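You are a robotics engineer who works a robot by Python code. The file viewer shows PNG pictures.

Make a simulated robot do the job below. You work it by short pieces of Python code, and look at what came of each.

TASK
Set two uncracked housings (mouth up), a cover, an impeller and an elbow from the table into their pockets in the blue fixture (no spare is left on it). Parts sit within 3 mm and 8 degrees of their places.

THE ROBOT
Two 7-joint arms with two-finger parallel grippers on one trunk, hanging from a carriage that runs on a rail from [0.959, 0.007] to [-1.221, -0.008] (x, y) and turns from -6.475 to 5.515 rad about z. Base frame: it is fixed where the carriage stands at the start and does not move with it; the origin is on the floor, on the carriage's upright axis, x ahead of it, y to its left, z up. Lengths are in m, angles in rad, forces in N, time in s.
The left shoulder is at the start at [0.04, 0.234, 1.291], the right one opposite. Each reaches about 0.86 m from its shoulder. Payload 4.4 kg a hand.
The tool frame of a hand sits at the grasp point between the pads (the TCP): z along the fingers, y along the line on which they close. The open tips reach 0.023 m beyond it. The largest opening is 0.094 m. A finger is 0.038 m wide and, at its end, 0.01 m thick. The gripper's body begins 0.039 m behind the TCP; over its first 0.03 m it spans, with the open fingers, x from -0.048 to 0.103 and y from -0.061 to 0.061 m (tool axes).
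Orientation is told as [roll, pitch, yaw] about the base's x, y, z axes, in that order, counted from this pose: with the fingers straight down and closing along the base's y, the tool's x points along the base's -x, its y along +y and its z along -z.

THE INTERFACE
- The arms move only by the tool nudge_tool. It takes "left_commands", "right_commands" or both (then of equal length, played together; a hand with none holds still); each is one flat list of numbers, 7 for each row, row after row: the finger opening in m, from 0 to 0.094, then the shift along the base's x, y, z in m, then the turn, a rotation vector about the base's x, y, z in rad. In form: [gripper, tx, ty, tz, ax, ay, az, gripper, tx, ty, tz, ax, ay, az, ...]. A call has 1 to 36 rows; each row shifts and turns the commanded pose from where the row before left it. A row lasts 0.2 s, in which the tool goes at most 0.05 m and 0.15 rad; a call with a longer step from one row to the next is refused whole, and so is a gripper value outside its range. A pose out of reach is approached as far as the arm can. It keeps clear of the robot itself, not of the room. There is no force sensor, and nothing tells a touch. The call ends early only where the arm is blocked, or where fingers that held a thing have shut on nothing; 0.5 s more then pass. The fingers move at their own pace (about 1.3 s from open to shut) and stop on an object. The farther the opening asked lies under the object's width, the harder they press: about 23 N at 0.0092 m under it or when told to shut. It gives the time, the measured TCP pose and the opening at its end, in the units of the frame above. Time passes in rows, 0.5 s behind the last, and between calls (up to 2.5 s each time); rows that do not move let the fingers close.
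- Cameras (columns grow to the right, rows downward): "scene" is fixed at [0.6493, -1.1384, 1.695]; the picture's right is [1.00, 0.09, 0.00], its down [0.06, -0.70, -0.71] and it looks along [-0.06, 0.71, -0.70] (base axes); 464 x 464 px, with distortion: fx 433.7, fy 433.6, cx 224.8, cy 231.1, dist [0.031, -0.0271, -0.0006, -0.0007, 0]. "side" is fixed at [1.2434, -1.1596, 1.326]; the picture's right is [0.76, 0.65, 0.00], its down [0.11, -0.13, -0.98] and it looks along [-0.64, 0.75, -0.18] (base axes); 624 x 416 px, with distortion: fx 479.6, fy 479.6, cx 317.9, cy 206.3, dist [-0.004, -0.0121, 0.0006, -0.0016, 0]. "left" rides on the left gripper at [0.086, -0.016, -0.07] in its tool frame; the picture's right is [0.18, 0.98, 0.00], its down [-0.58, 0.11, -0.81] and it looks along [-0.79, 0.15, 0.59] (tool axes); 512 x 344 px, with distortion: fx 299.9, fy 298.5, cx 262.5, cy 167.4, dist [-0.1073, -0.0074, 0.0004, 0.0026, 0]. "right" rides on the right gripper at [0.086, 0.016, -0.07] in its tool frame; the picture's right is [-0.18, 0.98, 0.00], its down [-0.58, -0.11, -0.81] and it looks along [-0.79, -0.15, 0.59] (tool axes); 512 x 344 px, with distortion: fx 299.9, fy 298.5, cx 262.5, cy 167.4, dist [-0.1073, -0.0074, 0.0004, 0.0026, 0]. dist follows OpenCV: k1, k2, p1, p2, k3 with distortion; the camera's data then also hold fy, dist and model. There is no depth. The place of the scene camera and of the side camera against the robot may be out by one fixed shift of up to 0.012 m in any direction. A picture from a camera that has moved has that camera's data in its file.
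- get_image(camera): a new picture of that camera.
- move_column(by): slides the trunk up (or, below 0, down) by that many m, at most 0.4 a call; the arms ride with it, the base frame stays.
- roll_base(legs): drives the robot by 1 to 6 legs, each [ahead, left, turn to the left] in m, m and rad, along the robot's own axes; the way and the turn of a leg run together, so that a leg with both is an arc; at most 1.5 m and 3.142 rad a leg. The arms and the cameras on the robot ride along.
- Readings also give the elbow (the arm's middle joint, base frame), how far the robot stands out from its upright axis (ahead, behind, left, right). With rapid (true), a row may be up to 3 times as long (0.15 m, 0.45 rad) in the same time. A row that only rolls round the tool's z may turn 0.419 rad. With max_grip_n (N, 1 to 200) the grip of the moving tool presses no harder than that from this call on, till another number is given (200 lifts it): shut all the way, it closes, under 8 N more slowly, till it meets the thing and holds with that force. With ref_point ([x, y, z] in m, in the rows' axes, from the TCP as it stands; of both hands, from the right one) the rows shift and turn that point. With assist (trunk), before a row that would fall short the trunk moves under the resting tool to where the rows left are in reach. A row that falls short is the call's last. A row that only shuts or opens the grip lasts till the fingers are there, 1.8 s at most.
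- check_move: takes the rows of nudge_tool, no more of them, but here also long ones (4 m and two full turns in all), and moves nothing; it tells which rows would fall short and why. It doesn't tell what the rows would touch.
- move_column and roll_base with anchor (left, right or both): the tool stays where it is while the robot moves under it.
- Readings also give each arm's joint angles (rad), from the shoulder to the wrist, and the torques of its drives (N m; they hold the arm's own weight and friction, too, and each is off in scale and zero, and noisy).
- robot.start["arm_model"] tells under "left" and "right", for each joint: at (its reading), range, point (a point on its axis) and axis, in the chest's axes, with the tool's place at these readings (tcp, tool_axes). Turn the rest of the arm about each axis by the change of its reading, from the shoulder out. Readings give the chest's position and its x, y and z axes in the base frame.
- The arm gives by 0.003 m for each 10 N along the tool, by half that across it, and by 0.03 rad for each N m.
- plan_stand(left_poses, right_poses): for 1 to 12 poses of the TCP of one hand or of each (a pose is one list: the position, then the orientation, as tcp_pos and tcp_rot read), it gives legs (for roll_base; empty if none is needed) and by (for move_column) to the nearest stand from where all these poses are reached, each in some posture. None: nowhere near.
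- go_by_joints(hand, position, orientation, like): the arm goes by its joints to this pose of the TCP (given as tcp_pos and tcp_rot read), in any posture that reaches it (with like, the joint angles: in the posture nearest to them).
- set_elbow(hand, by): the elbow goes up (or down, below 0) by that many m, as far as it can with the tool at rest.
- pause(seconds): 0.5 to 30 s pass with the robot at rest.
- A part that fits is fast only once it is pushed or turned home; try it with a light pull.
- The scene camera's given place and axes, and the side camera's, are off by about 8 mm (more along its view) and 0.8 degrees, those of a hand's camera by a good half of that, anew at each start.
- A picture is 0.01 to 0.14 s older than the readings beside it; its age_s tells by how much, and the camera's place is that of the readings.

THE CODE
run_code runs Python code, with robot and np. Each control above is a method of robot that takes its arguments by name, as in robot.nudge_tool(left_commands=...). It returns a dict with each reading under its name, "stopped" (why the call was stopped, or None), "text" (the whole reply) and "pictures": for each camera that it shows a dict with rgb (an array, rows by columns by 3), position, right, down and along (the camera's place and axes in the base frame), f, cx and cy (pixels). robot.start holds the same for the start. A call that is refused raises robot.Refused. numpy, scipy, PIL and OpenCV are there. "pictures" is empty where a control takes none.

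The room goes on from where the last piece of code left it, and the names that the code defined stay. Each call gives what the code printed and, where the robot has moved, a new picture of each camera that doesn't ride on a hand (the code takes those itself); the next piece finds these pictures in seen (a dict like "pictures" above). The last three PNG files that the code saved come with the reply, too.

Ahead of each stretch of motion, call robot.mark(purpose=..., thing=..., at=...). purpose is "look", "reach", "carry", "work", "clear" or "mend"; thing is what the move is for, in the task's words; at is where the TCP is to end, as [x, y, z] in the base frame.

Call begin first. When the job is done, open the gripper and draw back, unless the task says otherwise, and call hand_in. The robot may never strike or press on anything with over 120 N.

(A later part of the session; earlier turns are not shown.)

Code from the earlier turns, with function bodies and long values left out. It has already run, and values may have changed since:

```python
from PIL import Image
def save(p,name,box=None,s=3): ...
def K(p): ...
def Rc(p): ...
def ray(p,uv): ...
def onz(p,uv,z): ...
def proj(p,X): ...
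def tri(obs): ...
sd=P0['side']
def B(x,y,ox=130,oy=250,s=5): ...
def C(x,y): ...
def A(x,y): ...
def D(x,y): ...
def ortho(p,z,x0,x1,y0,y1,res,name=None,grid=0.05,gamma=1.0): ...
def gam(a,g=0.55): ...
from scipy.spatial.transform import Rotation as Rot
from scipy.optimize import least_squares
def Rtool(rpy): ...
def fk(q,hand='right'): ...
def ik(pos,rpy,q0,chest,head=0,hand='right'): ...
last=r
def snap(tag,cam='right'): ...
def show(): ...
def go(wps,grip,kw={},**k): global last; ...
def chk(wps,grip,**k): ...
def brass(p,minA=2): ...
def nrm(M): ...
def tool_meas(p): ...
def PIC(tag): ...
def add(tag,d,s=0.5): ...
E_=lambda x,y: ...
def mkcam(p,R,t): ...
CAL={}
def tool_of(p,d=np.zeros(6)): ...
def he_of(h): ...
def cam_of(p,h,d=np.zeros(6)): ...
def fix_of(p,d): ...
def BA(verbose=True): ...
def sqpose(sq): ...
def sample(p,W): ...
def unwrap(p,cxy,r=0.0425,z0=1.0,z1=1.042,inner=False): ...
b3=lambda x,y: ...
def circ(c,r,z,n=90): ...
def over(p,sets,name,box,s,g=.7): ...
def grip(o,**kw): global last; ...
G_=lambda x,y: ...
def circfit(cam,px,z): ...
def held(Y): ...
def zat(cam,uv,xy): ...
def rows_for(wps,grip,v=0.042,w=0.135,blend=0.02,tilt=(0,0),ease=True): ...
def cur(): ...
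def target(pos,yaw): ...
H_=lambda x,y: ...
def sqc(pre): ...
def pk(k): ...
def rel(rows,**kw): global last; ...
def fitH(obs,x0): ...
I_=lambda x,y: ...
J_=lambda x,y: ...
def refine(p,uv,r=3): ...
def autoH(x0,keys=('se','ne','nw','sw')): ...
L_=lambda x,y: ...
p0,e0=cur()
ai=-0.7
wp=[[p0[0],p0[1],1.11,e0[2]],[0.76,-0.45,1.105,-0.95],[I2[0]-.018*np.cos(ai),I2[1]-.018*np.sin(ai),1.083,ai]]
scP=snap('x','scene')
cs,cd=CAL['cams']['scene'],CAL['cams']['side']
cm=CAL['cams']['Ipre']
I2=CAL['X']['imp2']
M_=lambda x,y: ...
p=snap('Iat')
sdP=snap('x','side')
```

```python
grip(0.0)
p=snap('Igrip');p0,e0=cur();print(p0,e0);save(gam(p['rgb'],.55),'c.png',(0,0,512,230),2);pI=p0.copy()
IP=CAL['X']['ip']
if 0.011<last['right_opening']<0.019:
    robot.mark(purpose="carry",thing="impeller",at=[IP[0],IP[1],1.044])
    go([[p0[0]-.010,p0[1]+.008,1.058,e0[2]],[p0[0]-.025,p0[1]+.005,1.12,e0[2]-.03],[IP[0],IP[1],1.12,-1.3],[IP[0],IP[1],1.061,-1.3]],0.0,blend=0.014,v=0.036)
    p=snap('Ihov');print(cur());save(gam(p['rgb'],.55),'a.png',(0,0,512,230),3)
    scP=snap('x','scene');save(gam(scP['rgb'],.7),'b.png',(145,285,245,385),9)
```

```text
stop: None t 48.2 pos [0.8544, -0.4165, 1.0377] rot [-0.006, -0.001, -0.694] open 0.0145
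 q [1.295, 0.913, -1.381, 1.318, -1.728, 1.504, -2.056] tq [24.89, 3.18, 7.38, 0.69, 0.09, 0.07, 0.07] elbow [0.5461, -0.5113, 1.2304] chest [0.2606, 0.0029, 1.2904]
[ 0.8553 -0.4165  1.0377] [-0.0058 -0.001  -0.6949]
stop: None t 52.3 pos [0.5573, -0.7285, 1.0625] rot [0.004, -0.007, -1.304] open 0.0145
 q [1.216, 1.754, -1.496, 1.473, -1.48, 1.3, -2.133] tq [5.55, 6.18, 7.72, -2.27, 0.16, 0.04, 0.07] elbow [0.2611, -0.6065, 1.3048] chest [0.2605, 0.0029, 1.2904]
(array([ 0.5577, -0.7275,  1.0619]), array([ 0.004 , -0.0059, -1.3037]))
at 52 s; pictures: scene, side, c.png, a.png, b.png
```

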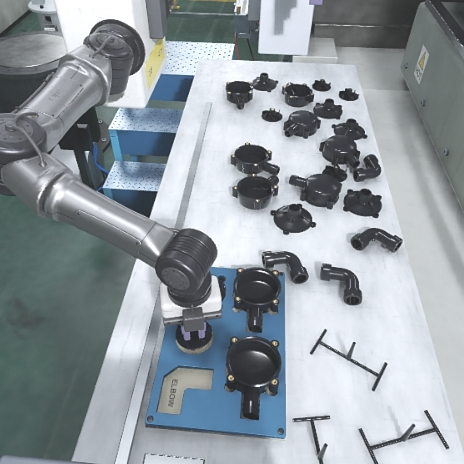

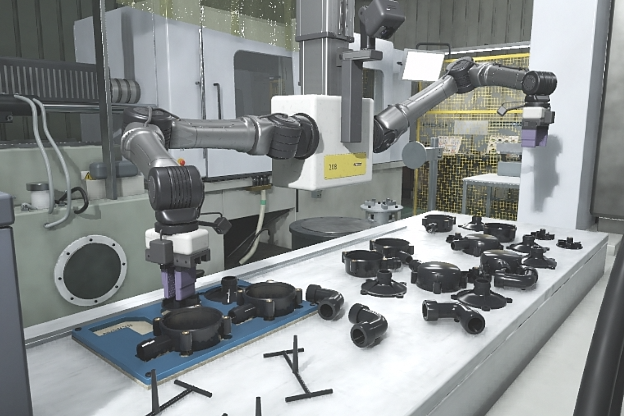

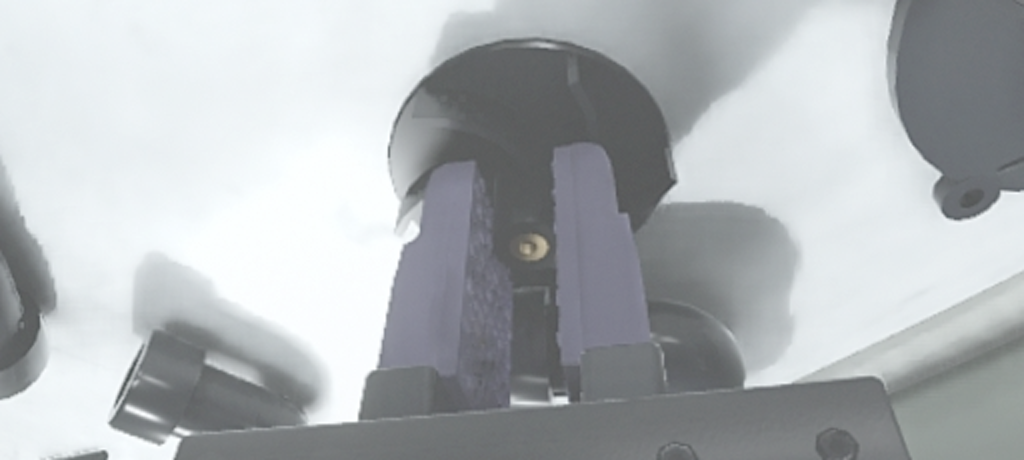

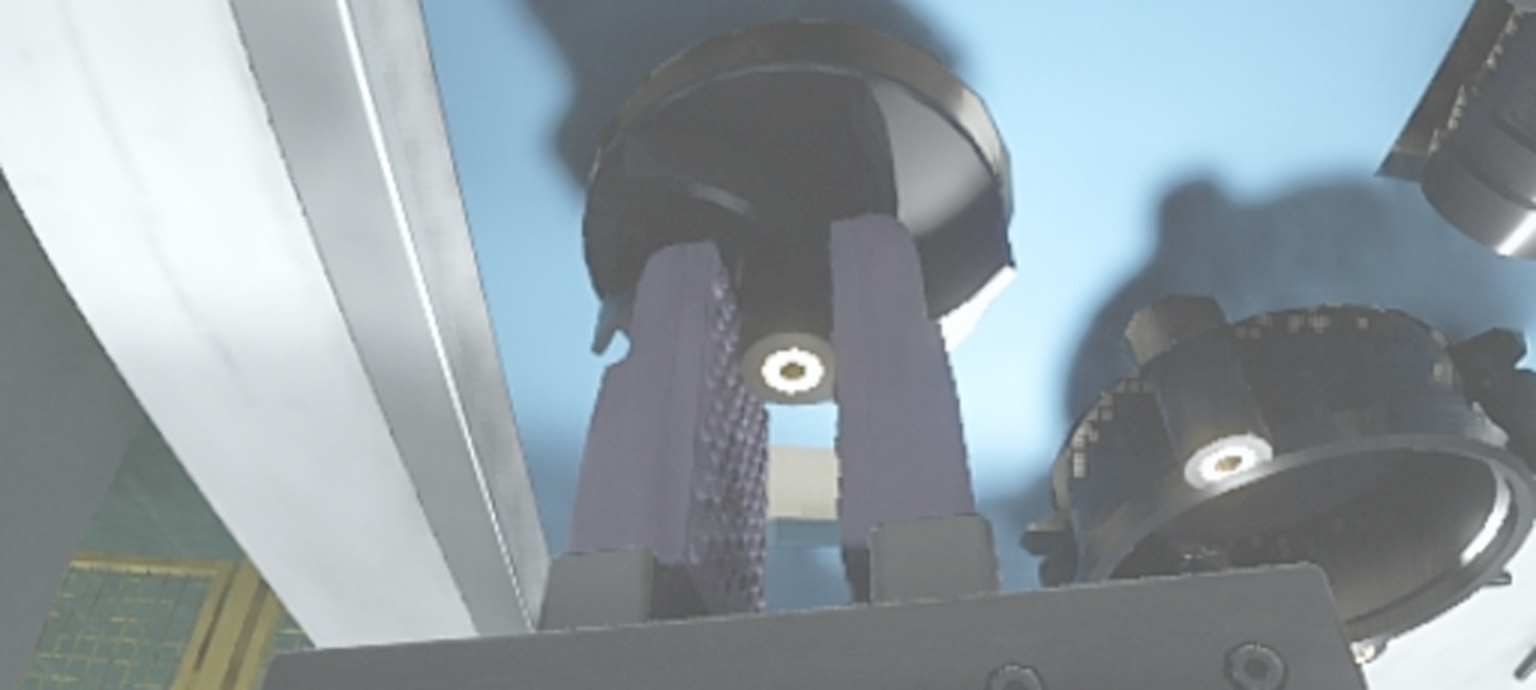

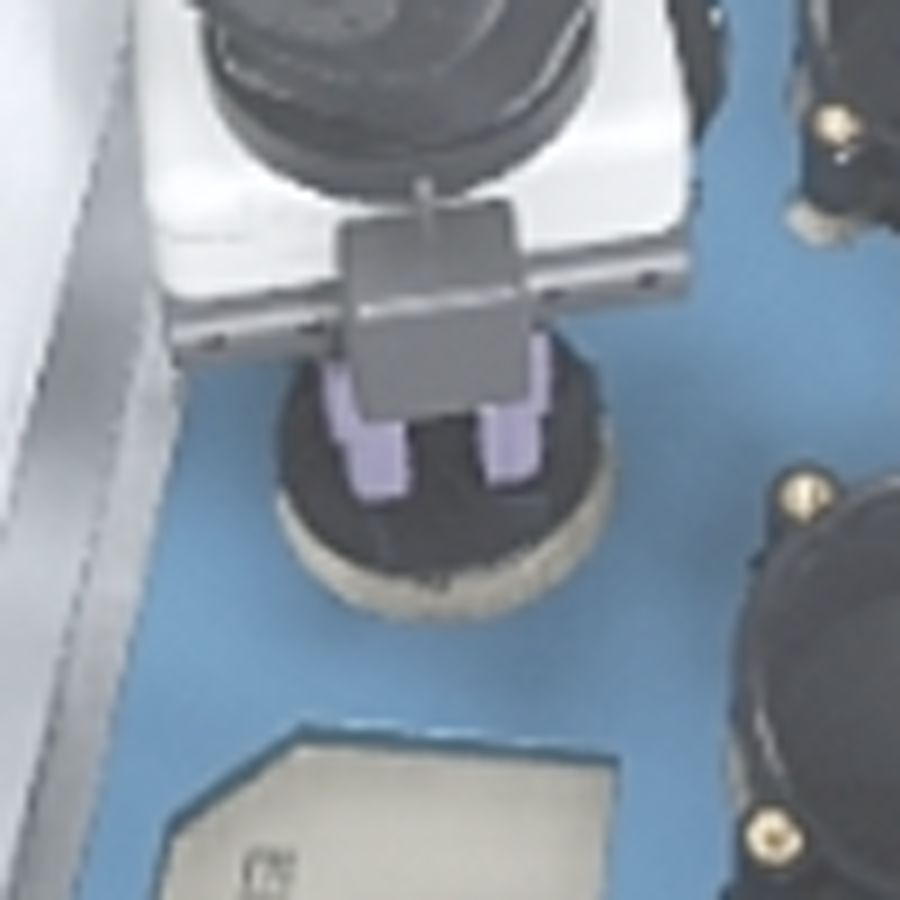

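```python
cm=cam_of(p,CAL['h']);p0,e0=cur()
v,e=circfit(cm,[b3(*q) for q in[(597,158),(618,112),(655,70),(720,34),(800,19),(870,28),(930,57),(980,101),(1009,155),(1014,210)]],1.0126);print('pocket',v,e)
cg=cam_of(PIC('Igrip'),CAL['h']);print('hub at grip',onz(cg,B(528,247,0,0,2),1.023))
dz=p0[2]-pI[2]
hub=onz(cm,b3(792,370),1.023+dz)[0];print('hub',hub)
dpx=[B(x,y,0,0,2) for x,y in[(388,160),(395,122),(420,85),(460,55),(530,38),(600,54),(645,90),(668,135),(397,197)]]
print('disc',circfit(cm,dpx,0.9995+dz),circfit(cg,dpx,0.9995))
print(proj(cm,CAL['X']['r_nw']),b3(1227,463))
```

```text
pocket [ 0.559  -0.7283  0.0347] 0.00029772170951553045
hub at grip [[ 0.8549 -0.4168  1.023 ]]
hub [ 0.5573 -0.7274  1.0472]
disc (array([ 0.5575, -0.7267,  0.0328]), np.float64(0.00043112072199758683)) (array([ 0.8544, -0.4163,  0.0329]), np.float64(0.0004517947557784313))
[[409.2043 150.8687]] (408.6666666666667, 154.0)
at 52 s; pictures: none, as the robot has not moved
```

```python
robot.mark(purpose="carry",thing="impeller",at=[p0[0]+.0016,p0[1]-.001,p0[2]-.018])
rel([[0,.0013,-.0009,-.004],[0,.0003,-.0002,-.006],[0,0,0,-.005],[0,0,0,-.0028]])
p=snap('Idown');print(cur(),cur()[0]-p0);save(gam(p['rgb'],.55),'a.png',(130,0,400,170),5)
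scP=snap('x','scene');save(gam(scP['rgb'],.7),'b.png',(145,285,245,385),9)
ortho(cs,1.0155,0.65,0.90,-0.66,-0.48,0.0002,'c.png',grid=0.02,gamma=.7)
```

```text
stop: None t 53.3 pos [0.5585, -0.7276, 1.0447] rot [0.009, -0.003, -1.305] open 0.0132
 q [1.196, 1.737, -1.524, 1.457, -1.468, 1.251, -2.136] tq [5.13, 6.61, 6.67, -2.6, 0.05, -0.07, 0.04] elbow [0.2716, -0.6098, 1.3049] chest [0.2607, 0.0025, 1.2904]
(array([ 0.5589, -0.7274,  1.0444]), array([ 0.0075, -0.0033, -1.3039])) [ 0.0011  0.0002 -0.0175]
at 53 s; pictures: scene, side, a.png, b.png, c.png
```

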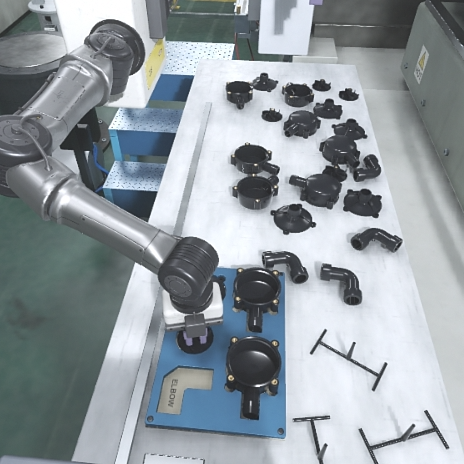

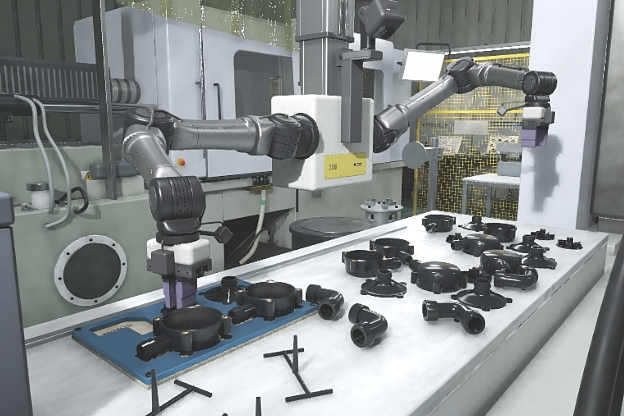

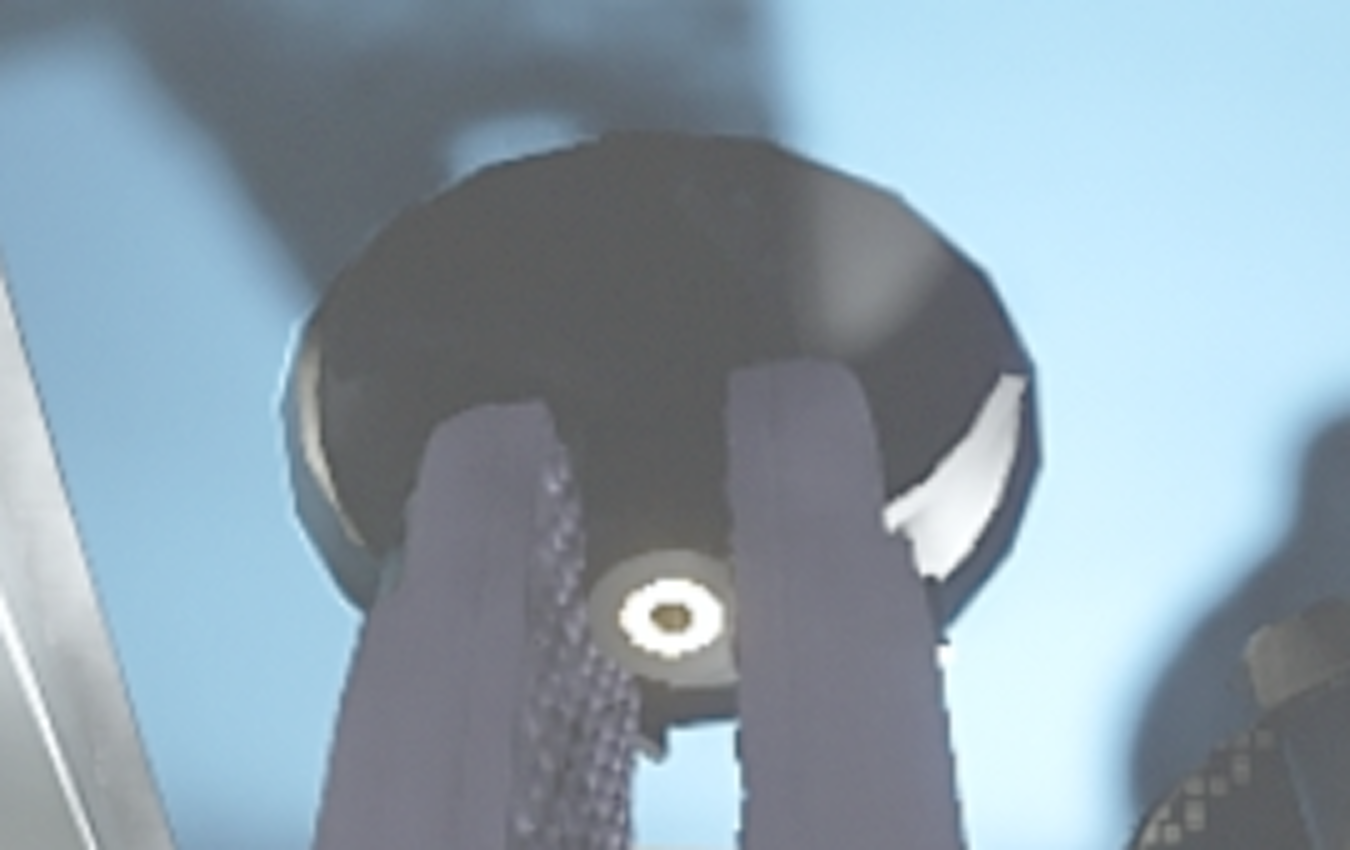

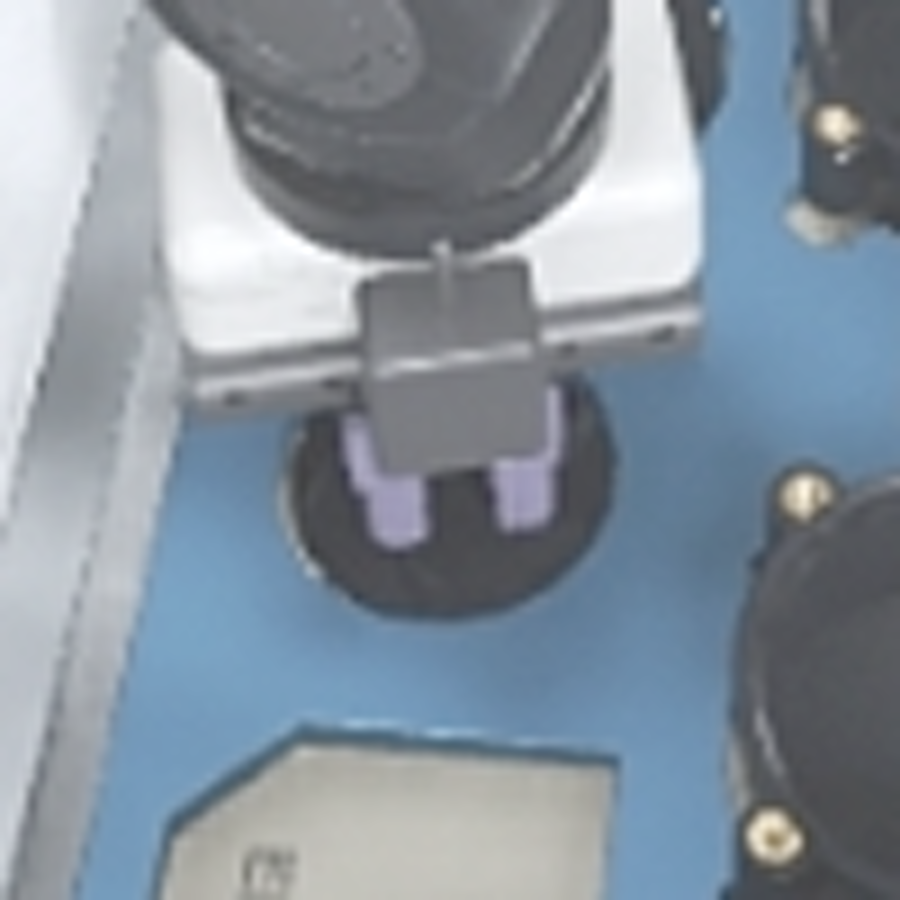

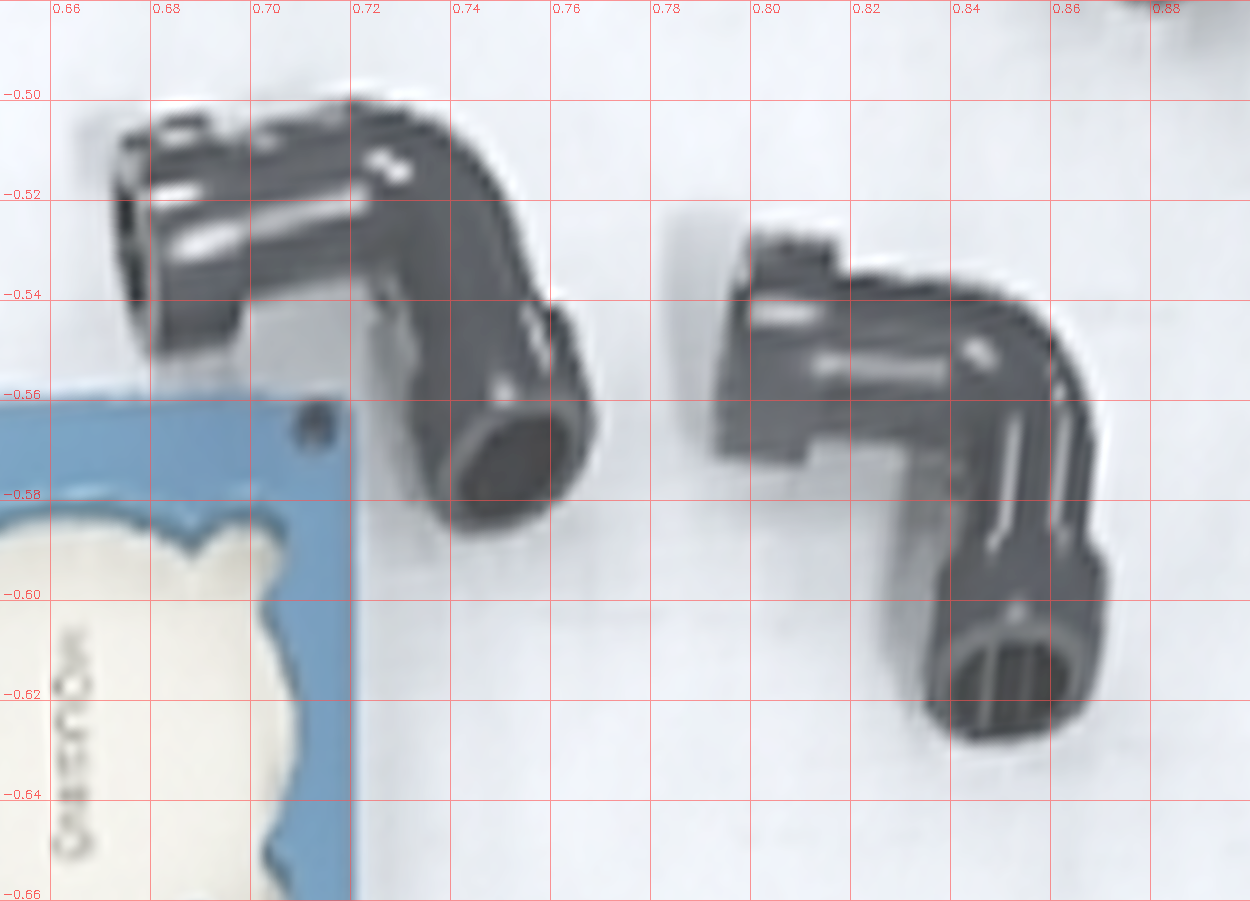

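```python
p0,e0=cur()
robot.mark(purpose="clear",thing="impeller",at=[p0[0],p0[1],1.10])
grip(0.034)
ae=np.radians(-184);EC=np.array([.856,-.553]);ge=EC+.043*np.array([np.cos(ae),np.sin(ae)]);print(ge)
wp=[[p0[0],p0[1],1.115,e0[2]],[0.77,-0.61,1.115,-2.75],[ge[0]+.045,ge[1]-.003,1.085,ae]]
chk(wp,[.034,.07,.07],blend=0.016,v=0.04,w=.145)
robot.mark(purpose="reach",thing="elbow",at=[ge[0],ge[1],1.032])
go(wp,[.034,.07,.07],blend=0.016,v=0.04,w=.145)
p=snap('Epre');save(gam(p['rgb'],.6),'a.png',(0,0,512,230),3);print(cur())
scP=snap('x','scene');save(gam(scP['rgb'],.7),'b.png',(0,250,300,464),4)
ortho(cam_of(p,CAL['h']),1.0155,0.77,0.90,-0.64,-0.51,0.00015,'c.png',grid=0.01,gamma=.7)
```

```text
stop: None t 54.3 pos [0.56, -0.7277, 1.0429] rot [0.009, -0.003, -1.305] open 0.0341
 q [1.196, 1.737, -1.525, 1.456, -1.468, 1.25, -2.138] tq [6.01, 7.42, 7.73, -2.0, -0.02, 0.1, 0.07] elbow [0.2695, -0.6084, 1.3049] chest [0.2606, 0.0029, 1.2903]
[ 0.8131 -0.55  ]
17 rows
every row is in reach
stop: None t 58.1 pos [0.8582, -0.5496, 1.0869] rot [-0.007, 0.002, 3.076] open 0.0702
 q [1.372, 0.974, -1.33, 1.005, -1.698, 1.573, 0.082] tq [24.39, 3.67, 6.27, 0.92, 0.07, 0.08, 0.02] elbow [0.5299, -0.5264, 1.2519] chest [0.2607, 0.003, 1.2905]
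(array([ 0.8593, -0.5496,  1.0864]), array([-0.0074,  0.002 , -3.2074]))
at 58 s; pictures: scene, side, a.png, b.png, c.png
```

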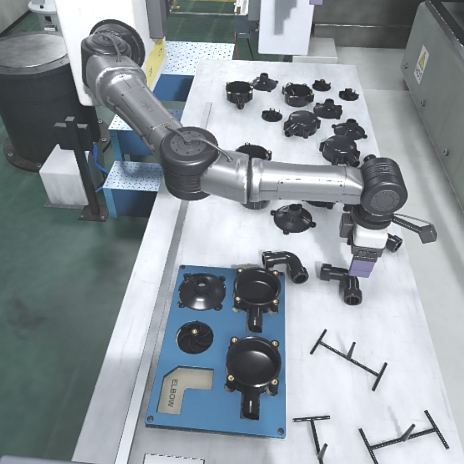

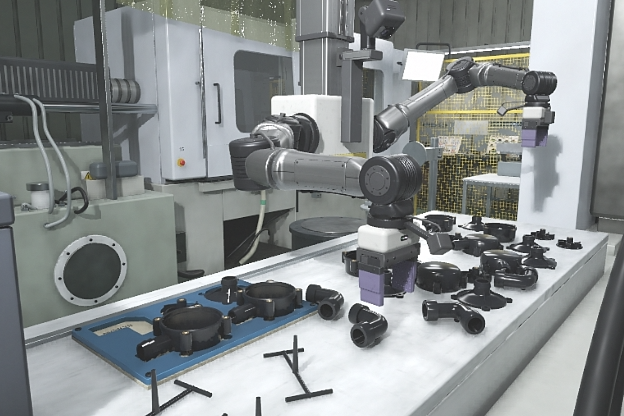

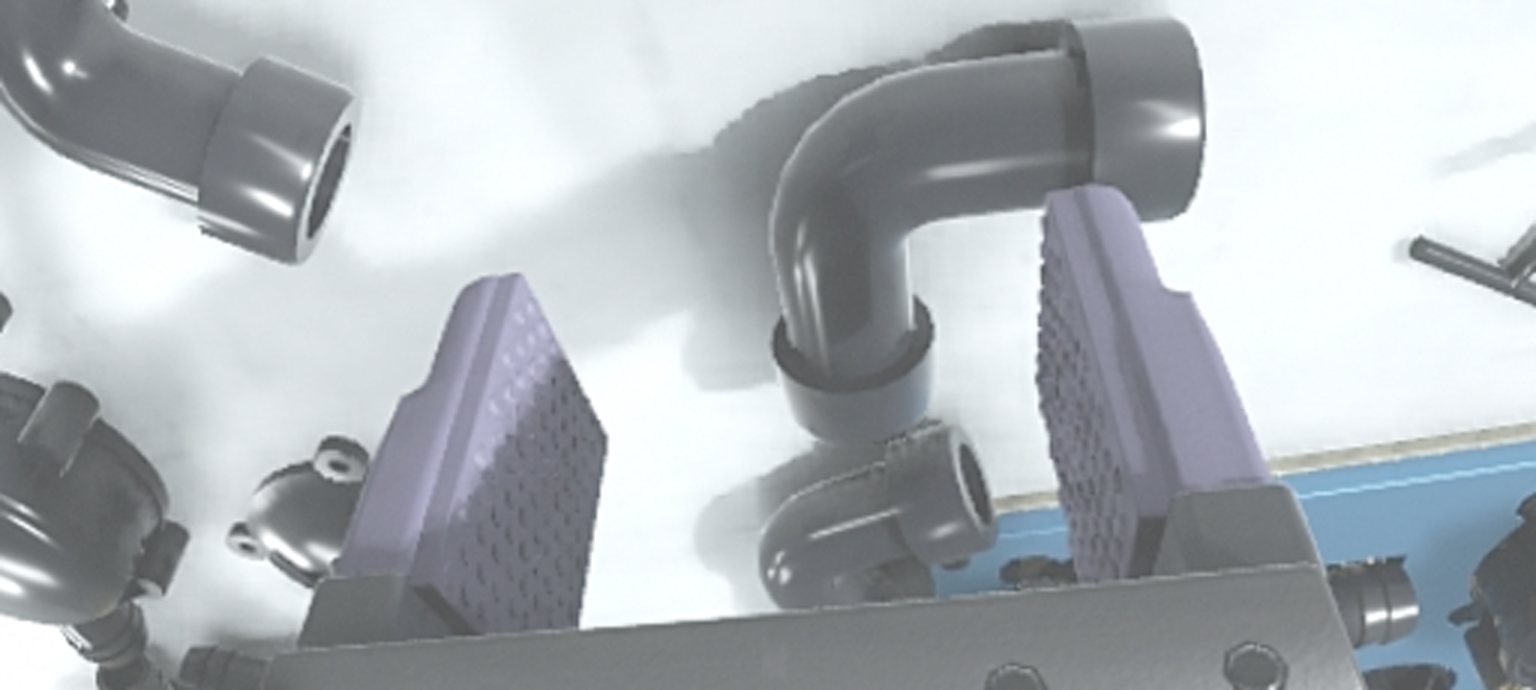

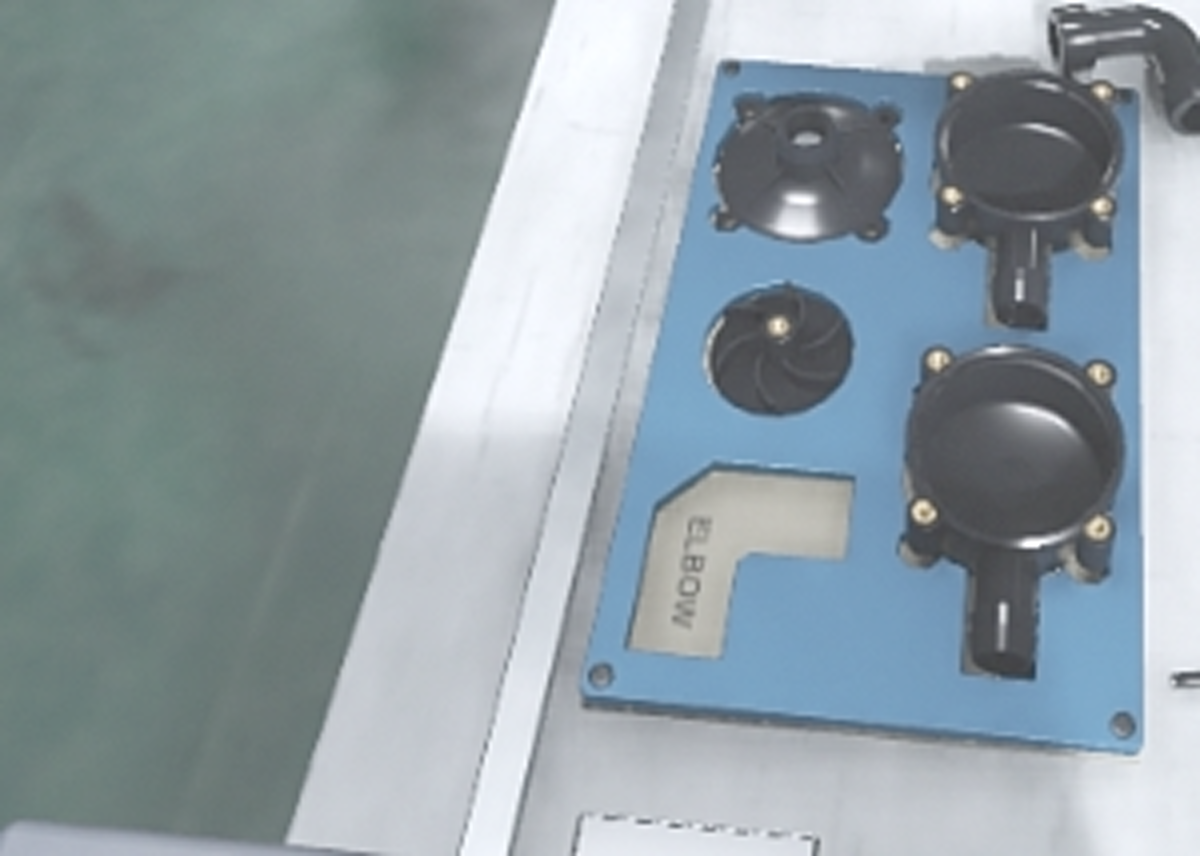

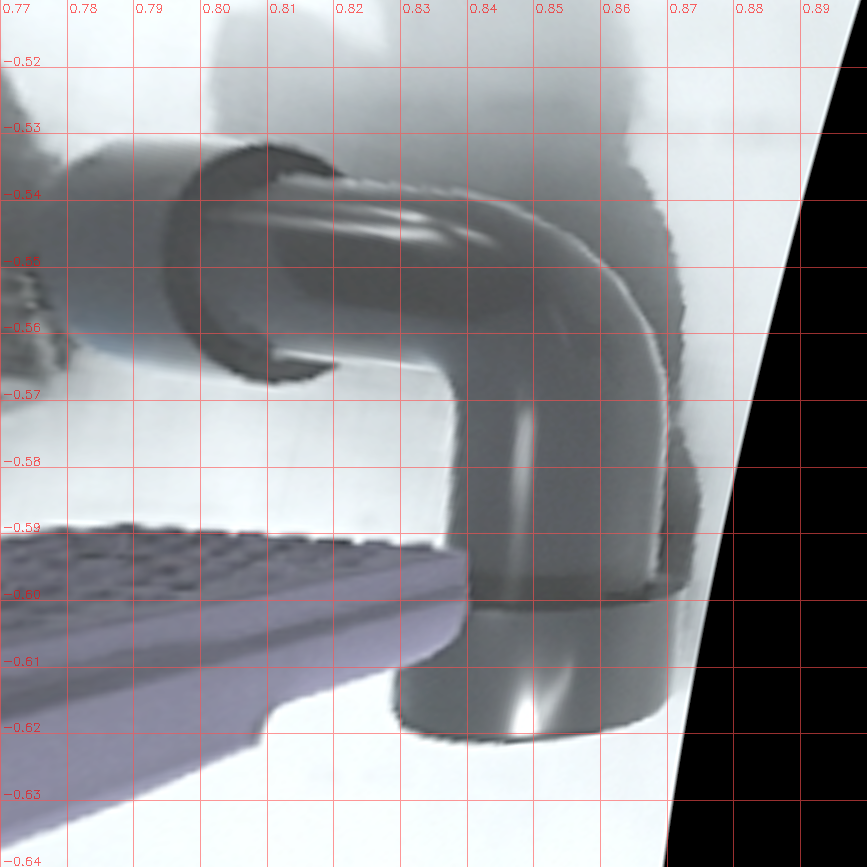

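```python
cm=cam_of(p,CAL['h'])
# elbow frame: origin at the axes' corner, x along arm A, y along arm B
def eres(x,dim,obs):
    R=Rot.from_euler('xyz',x[3:6]).as_matrix();rp,rs,L0,L1=dim;out=[]
    for c,kind,arm,pts,w in obs:
        o=R.T@(c['position']-x[:3]);d=ray(c,pts)@R;ax=np.eye(3)[arm]
        if kind in('pipe','sock'):
            n=np.cross(d,ax);n/=np.linalg.norm(n,axis=1,keepdims=True);out.append((np.abs(n@o)-(rp if kind=='pipe' else rs))/.0003*w)
        else:
            a=np.linspace(0,2*np.pi,1440);L=L0 if kind=='step' else L1
            Q=L*ax+rs*(np.cos(a)[:,None]*np.eye(3)[1-arm]+np.sin(a)[:,None]*np.eye(3)[2]);U=proj(c,Q@R.T+x[:3])
            for q in pts:
                i=np.clip(np.linalg.norm(U-q,axis=1).argmin(),1,1438);t=U[i+1]-U[i-1];t/=np.linalg.norm(t);e=q-U[i];out.append([(t[0]*e[1]-t[1]*e[0])/.6*w])
    return np.concatenate(out)
bb=lambda L:np.array([b3(*q) for q in L])
obsE=[(cm,'pipe',0,bb([(778,275),(786,330),(910,255),(914,310)]),1),(cm,'pipe',1,bb([(960,60),(1040,52),(960,218),(1030,209)]),1),
(cm,'sock',1,bb([(1100,19),(1160,17),(1155,220)]),1),(cm,'sock',0,bb([(781,385),(932,375)]),1),
(cm,'step',0,bb([(773,345),(795,378),(848,393),(905,373),(933,335)]),1),(cm,'end',0,bb([(805,432),(850,447)]),1),
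(cm,'step',1,bb([(1085,55),(1094,110),(1095,165)]),1),(cm,'end',1,bb([(1194,40),(1204,90),(1205,150),(1194,200)]),1)]
s=least_squares(lambda v:np.r_[eres(v[:6],v[6:],obsE),(v[2]-.9984-v[7])/.0005,v[3:5]/.005],[.856,-.5525,1.016,0,0,np.radians(176),.013,.0175,.044,.0625],x_scale=.001,diff_step=None)
xE,dimE=s.x[:6],s.x[6:];print(xE[:3],np.degrees(xE[3:]),dimE,np.abs(s.fun).max())
def emodel(x):
    R=Rot.from_euler('xyz',x[3:6]).as_matrix();a=np.linspace(0,2*np.pi,36);o=[]
    for arm in(0,1):
        for L in dimE[2:]: o.append((L*np.eye(3)[arm]+dimE[1]*(np.cos(a)[:,None]*np.eye(3)[1-arm]+np.sin(a)[:,None]*np.eye(3)[2]))@R.T+x[:3])
    return o
over(cs,emodel(xE),'a.png',(310,255,375,315),12);over(cd,emodel(xE),'b.png',(340,295,400,355),12)
print('cabinet',tri([(cs,B(8,826,0,250,4)),(CAL['cams']['Chov'],b3(165,355))]),tri([(cs,B(8,826,0,250,4)),(cd,(12,195))]),tri([(cd,(12,195)),(CAL['cams']['Chov'],b3(165,355))]))
for k in('e1','e2','e3','e4','e6'):print(k,CAL['X'][k])
print('impeller',onz(cs,refine(scP,B(778,325,0,250,4),3.5),1.0293),CAL['X']['ip'])
o1=ortho(CAL['cams']['P2hov'],1.0126,0.505,0.615,-0.88,-0.77,0.00018,'c.png',grid=.01);i1=np.array(Image.open('c.png'));ortho(cs,1.0126,0.505,0.615,-0.88,-0.77,0.00018,'c.png',grid=.01);Image.fromarray(np.hstack([i1,np.array(Image.open('c.png'))])).save('c.png')
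```

```text
[ 0.857  -0.5541  1.0158] [ -0.13    -0.1375 174.6293] [0.0135 0.0174 0.0439 0.0616] 1.751018932508707
cabinet (array([ 0.1295, -0.8509,  0.7311]), [array([-11.6, -13.5]), array([19.9, -2.5])]) (array([ 0.416 , -0.9649,  1.2118]), [array([ 25.8, -41.1]), array([-34.7,   6.5])]) (array([ 0.2919, -0.7766,  1.0696]), [array([67.5, 59.2]), array([-14.8, 154.4])])
e1 [ 0.5395 -0.7843  1.0126]
e2 [ 0.5177 -0.8052  1.0126]
e3 [ 0.5186 -0.8667  1.0127]
e4 [ 0.5569 -0.8667  1.0125]
e6 [ 0.6006 -0.7843  1.0126]
impeller [[ 0.5593 -0.7259  1.0293]] [ 0.5589 -0.7272  1.0126]
at 58 s; pictures: a.png, b.png, c.png
```

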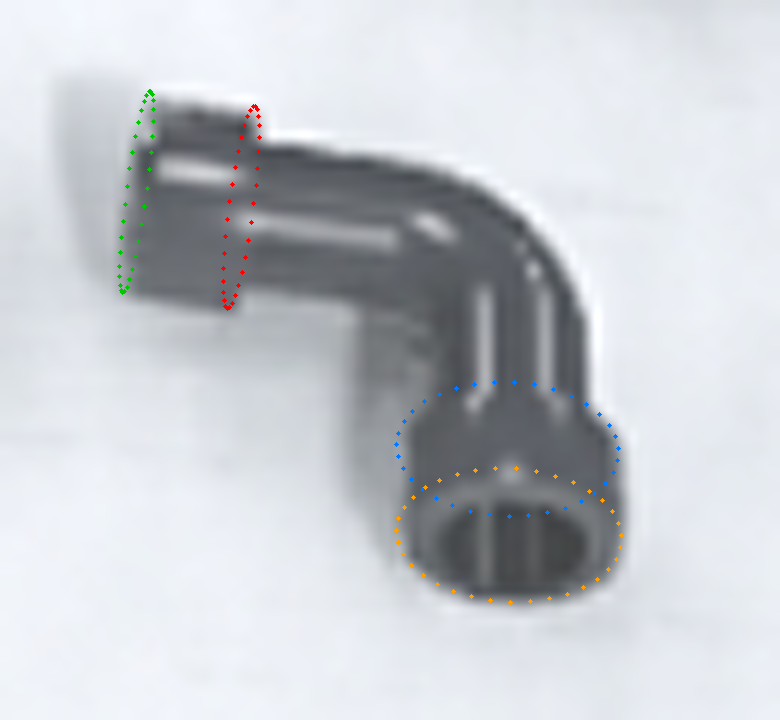

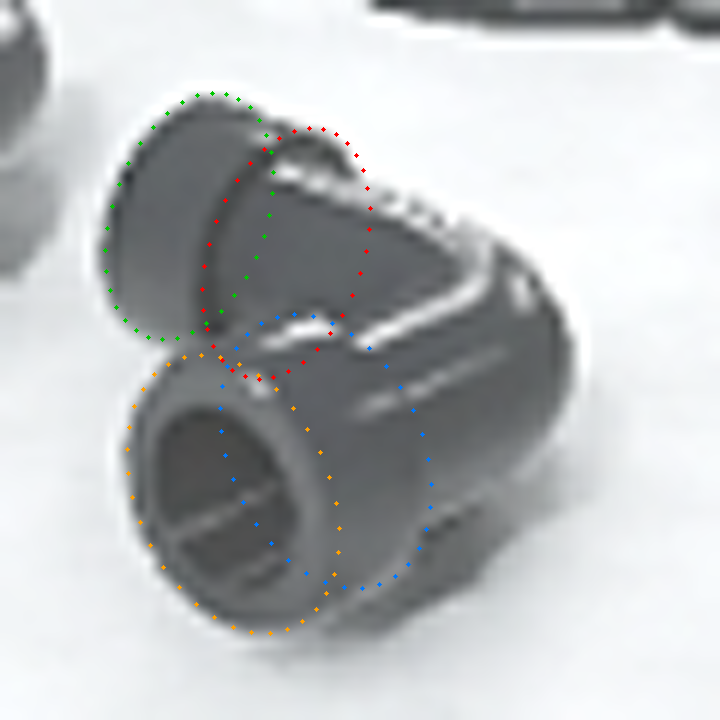

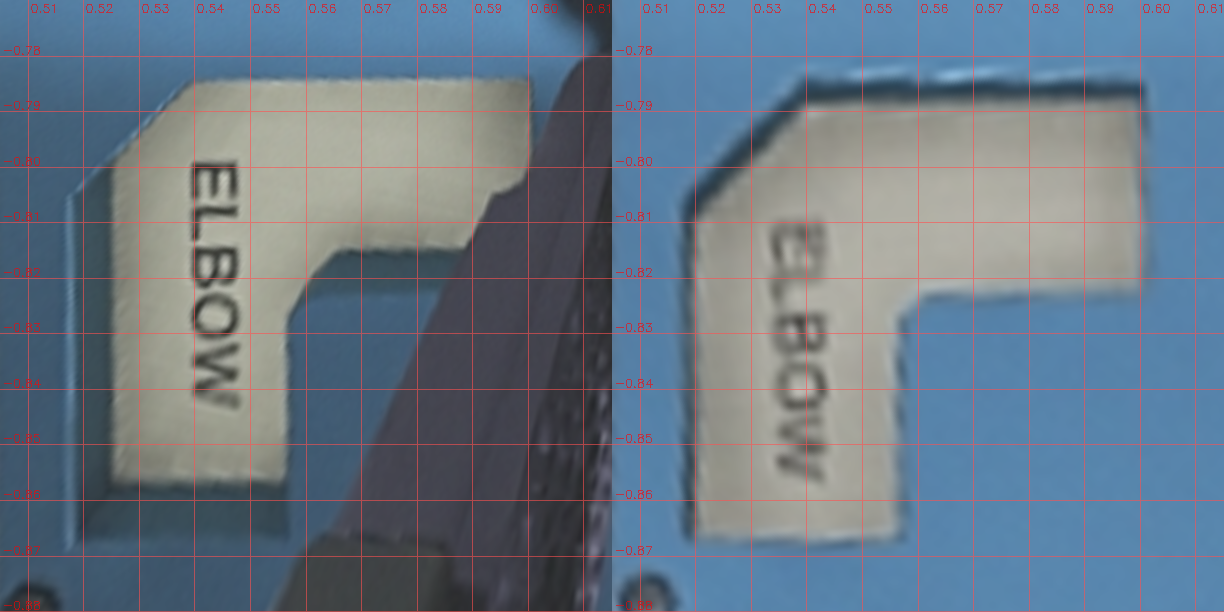

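```python
d2=ray(cs,[B(10,824,0,250,4),B(400,853,0,250,4)]);n=np.cross(*d2)
for uv in[(12,195),(0,194),(14,225)]:
    d=ray(cd,uv)[0];t=n@(cs['position']-cd['position'])/(n@d);print('cabinet corner',cd['position']+t*d)
print('foot',onz(CAL['cams']['Chov'],[b3(165,355),b3(15,385)],0),onz(CAL['cams']['Cpre'],[b3(350,455),b3(100,540)],0))
save(gam(sd['rgb'],.7),'c.png',(0,170,160,416),4)
ae=xE[5]-2*np.pi;ge=xE[:2]+.045*np.array([np.cos(ae),np.sin(ae)]);print(ge,ae)
robot.mark(purpose="reach",thing="elbow",at=[ge[0],ge[1],1.0325])
go([[ge[0],ge[1]+.001,1.07,ae],[ge[0],ge[1]+.001,1.0325,ae]],0.06,blend=0.008,v=0.024)
p=snap('Eat');p0,e0=cur();print(p0,e0)
if np.hypot(*(p0[:2]-ge))<.004 and abs(p0[2]-1.0328)<.0016: grip(0.0)
p=snap('Egrip');print(cur());save(gam(p['rgb'],.6),'a.png',(0,0,512,230),3)
sdP=snap('x','side');save(gam(sdP['rgb'],.6),'b.png',(320,270,410,360),9)
```

```text
cabinet corner [ 0.7326 -1.0129  1.2596]
cabinet corner [ 0.6984 -1.0132  1.2571]
cabinet corner [ 0.6971 -1.0035  1.2241]
foot [[-0.7907 -1.4025  0.    ]
 [-1.2109 -1.3919  0.    ]] [[-0.7728 -1.3839  0.    ]
 [-1.6907 -1.4241  0.    ]]
[ 0.8122 -0.5499] -3.235329643761432
stop: None t 59.7 pos [0.8109, -0.5539, 1.0319] rot [-0.003, 0.005, 3.046] open 0.0601
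 q [1.237, 1.11, -1.335, 1.22, -1.684, 1.454, 0.192] tq [20.56, 5.47, 7.23, 0.14, 0.03, -0.06, 0.11] elbow [0.483, -0.5538, 1.2324] chest [0.2606, 0.0029, 1.2905]
[ 0.8111 -0.5532  1.0324] [-0.0029  0.0046 -3.2367]
stop: None t 60.8 pos [0.8109, -0.5541, 1.0318] rot [0.003, 0.006, 3.046] open 0.035
 q [1.237, 1.11, -1.337, 1.223, -1.691, 1.454, 0.195] tq [21.57, 4.72, 7.35, -0.08, 0.09, 0.05, 0.04] elbow [0.483, -0.5538, 1.2324] chest [0.2606, 0.0028, 1.2905]
(array([ 0.8114, -0.5537,  1.032 ]), array([ 0.0039,  0.0054, -3.2373]))
at 61 s; pictures: scene, side, c.png, a.png, b.png
```

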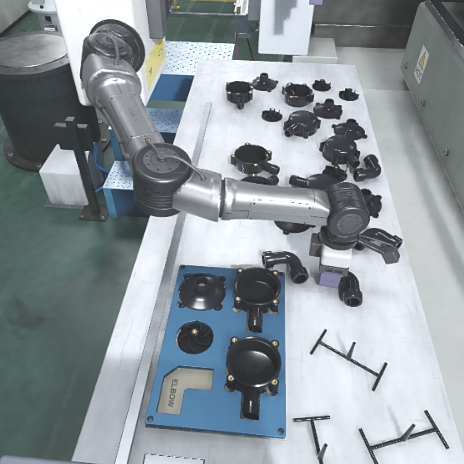

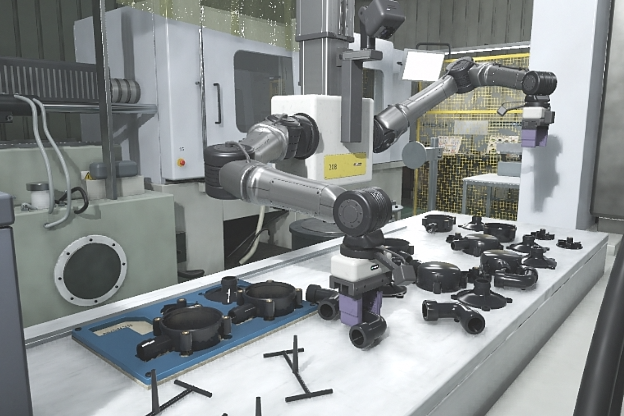

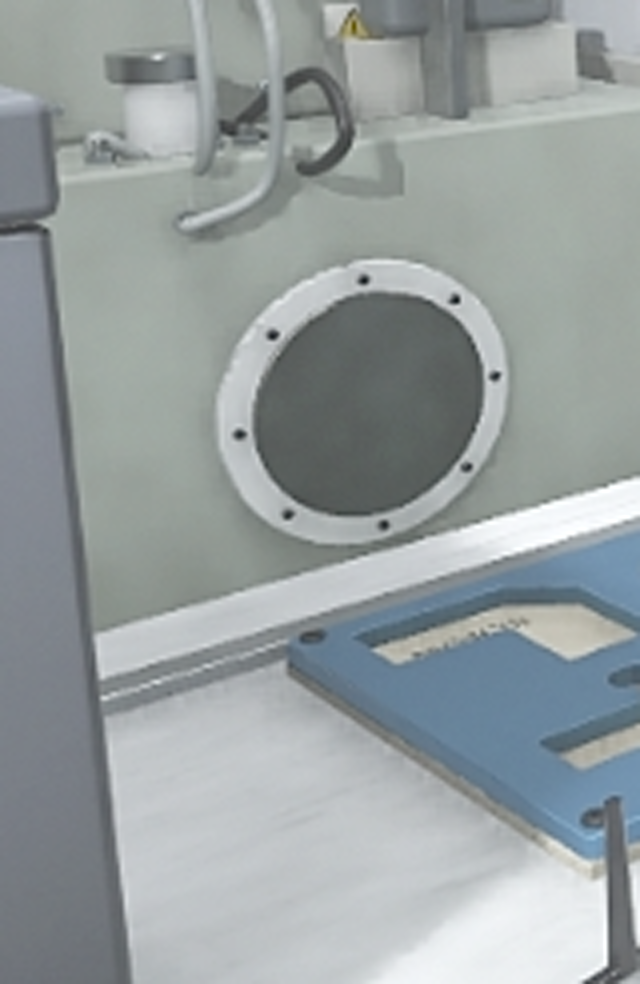

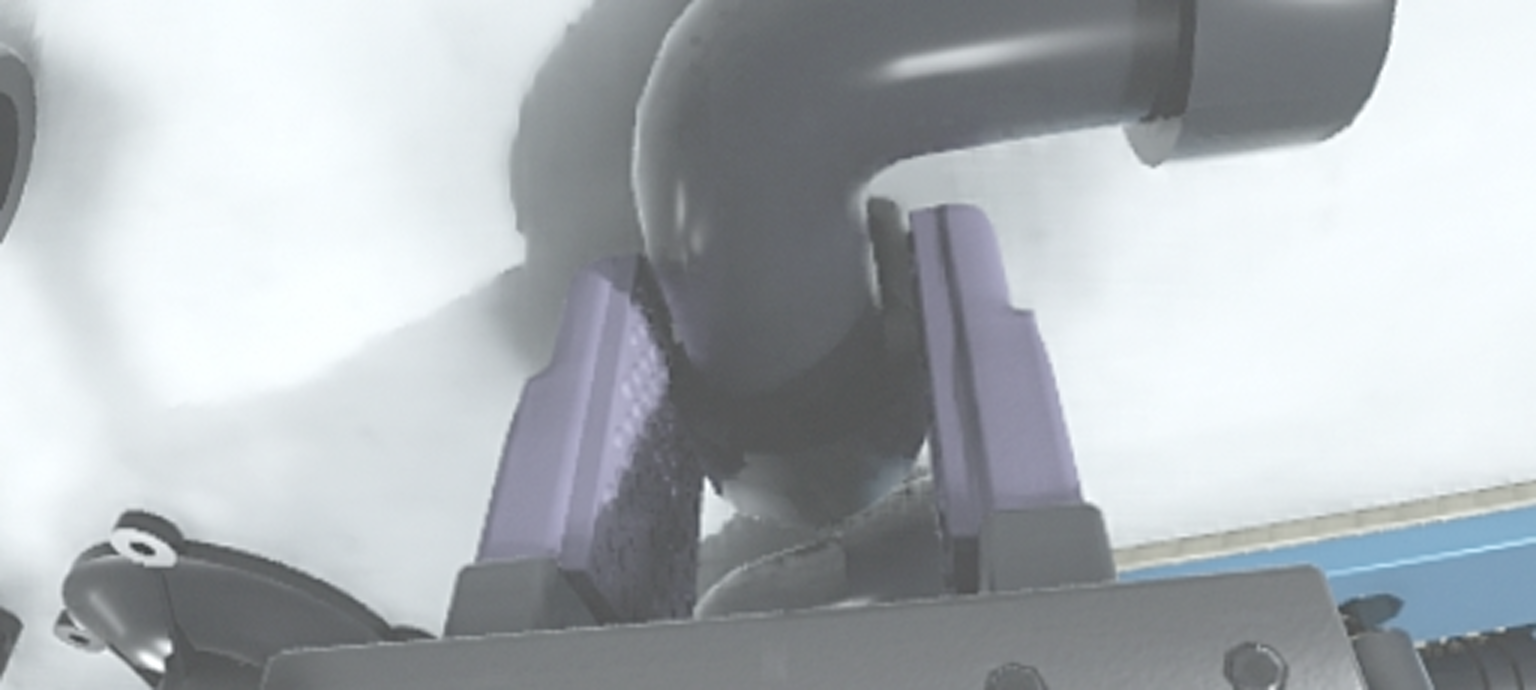

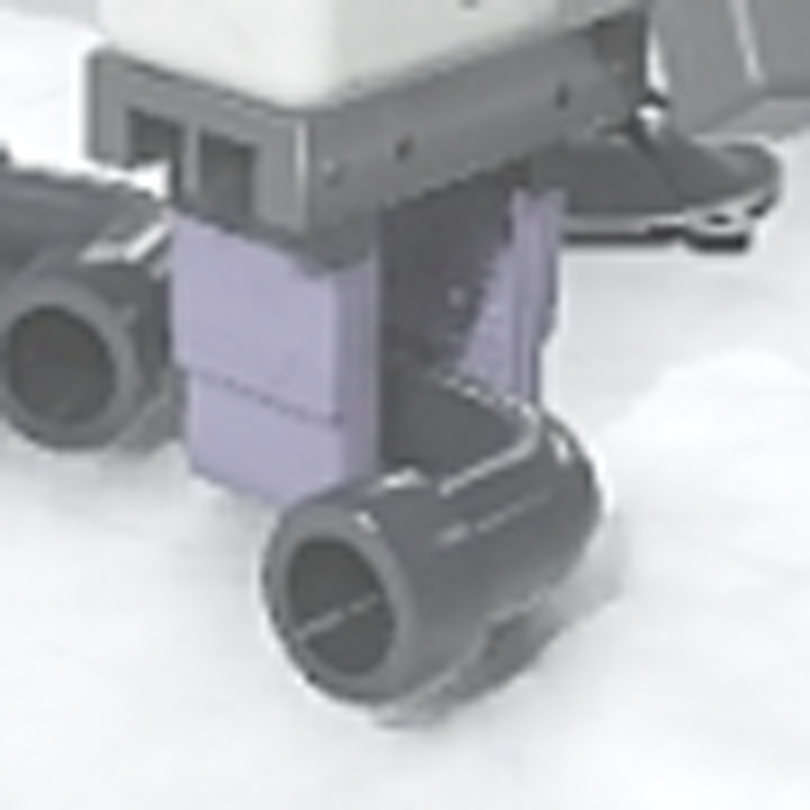

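```python
p0,e0=cur();pE=p0.copy();EP=np.array([.5374,-.8034]);ay=np.radians(-89.7)
tp=EP+.0455*np.array([np.cos(ay),np.sin(ay)])
wp=[[p0[0],p0[1],1.115,e0[2]],[tp[0],tp[1],1.112,ay],[tp[0],tp[1],1.056,ay]]
c=chk(wp,0.0,blend=0.014,v=0.036)
if 'every row is in reach' in c['text']:
    robot.mark(purpose="carry",thing="elbow",at=[tp[0],tp[1],1.038])
    go(wp,0.0,blend=0.014,v=0.036)
    p=snap('Ehov');print(cur());save(gam(p['rgb'],.55),'a.png',(0,0,512,230),3)
    scP=snap('x','scene');save(gam(scP['rgb'],.7),'b.png',(125,330,235,440),8)
    sdP=snap('x','side');save(gam(sdP['rgb'],.6),'c.png',(65,270,185,360),9)
```

```text
19 rows
every row is in reach
stop: None t 65.0 pos [0.5359, -0.8484, 1.0564] rot [-0.002, -0.006, -1.568] open 0.035
 q [1.082, 1.583, -1.382, 0.855, -1.372, 1.347, -2.325] tq [7.33, 10.19, 5.96, -2.86, 0.06, 0.04, 0.09] elbow [0.3257, -0.6047, 1.2811] chest [0.2606, 0.0028, 1.2905]
(array([ 0.536 , -0.848 ,  1.0565]), array([-0.0022, -0.0062, -1.5681]))
at 65 s; pictures: scene, side, a.png, b.png, c.png
```

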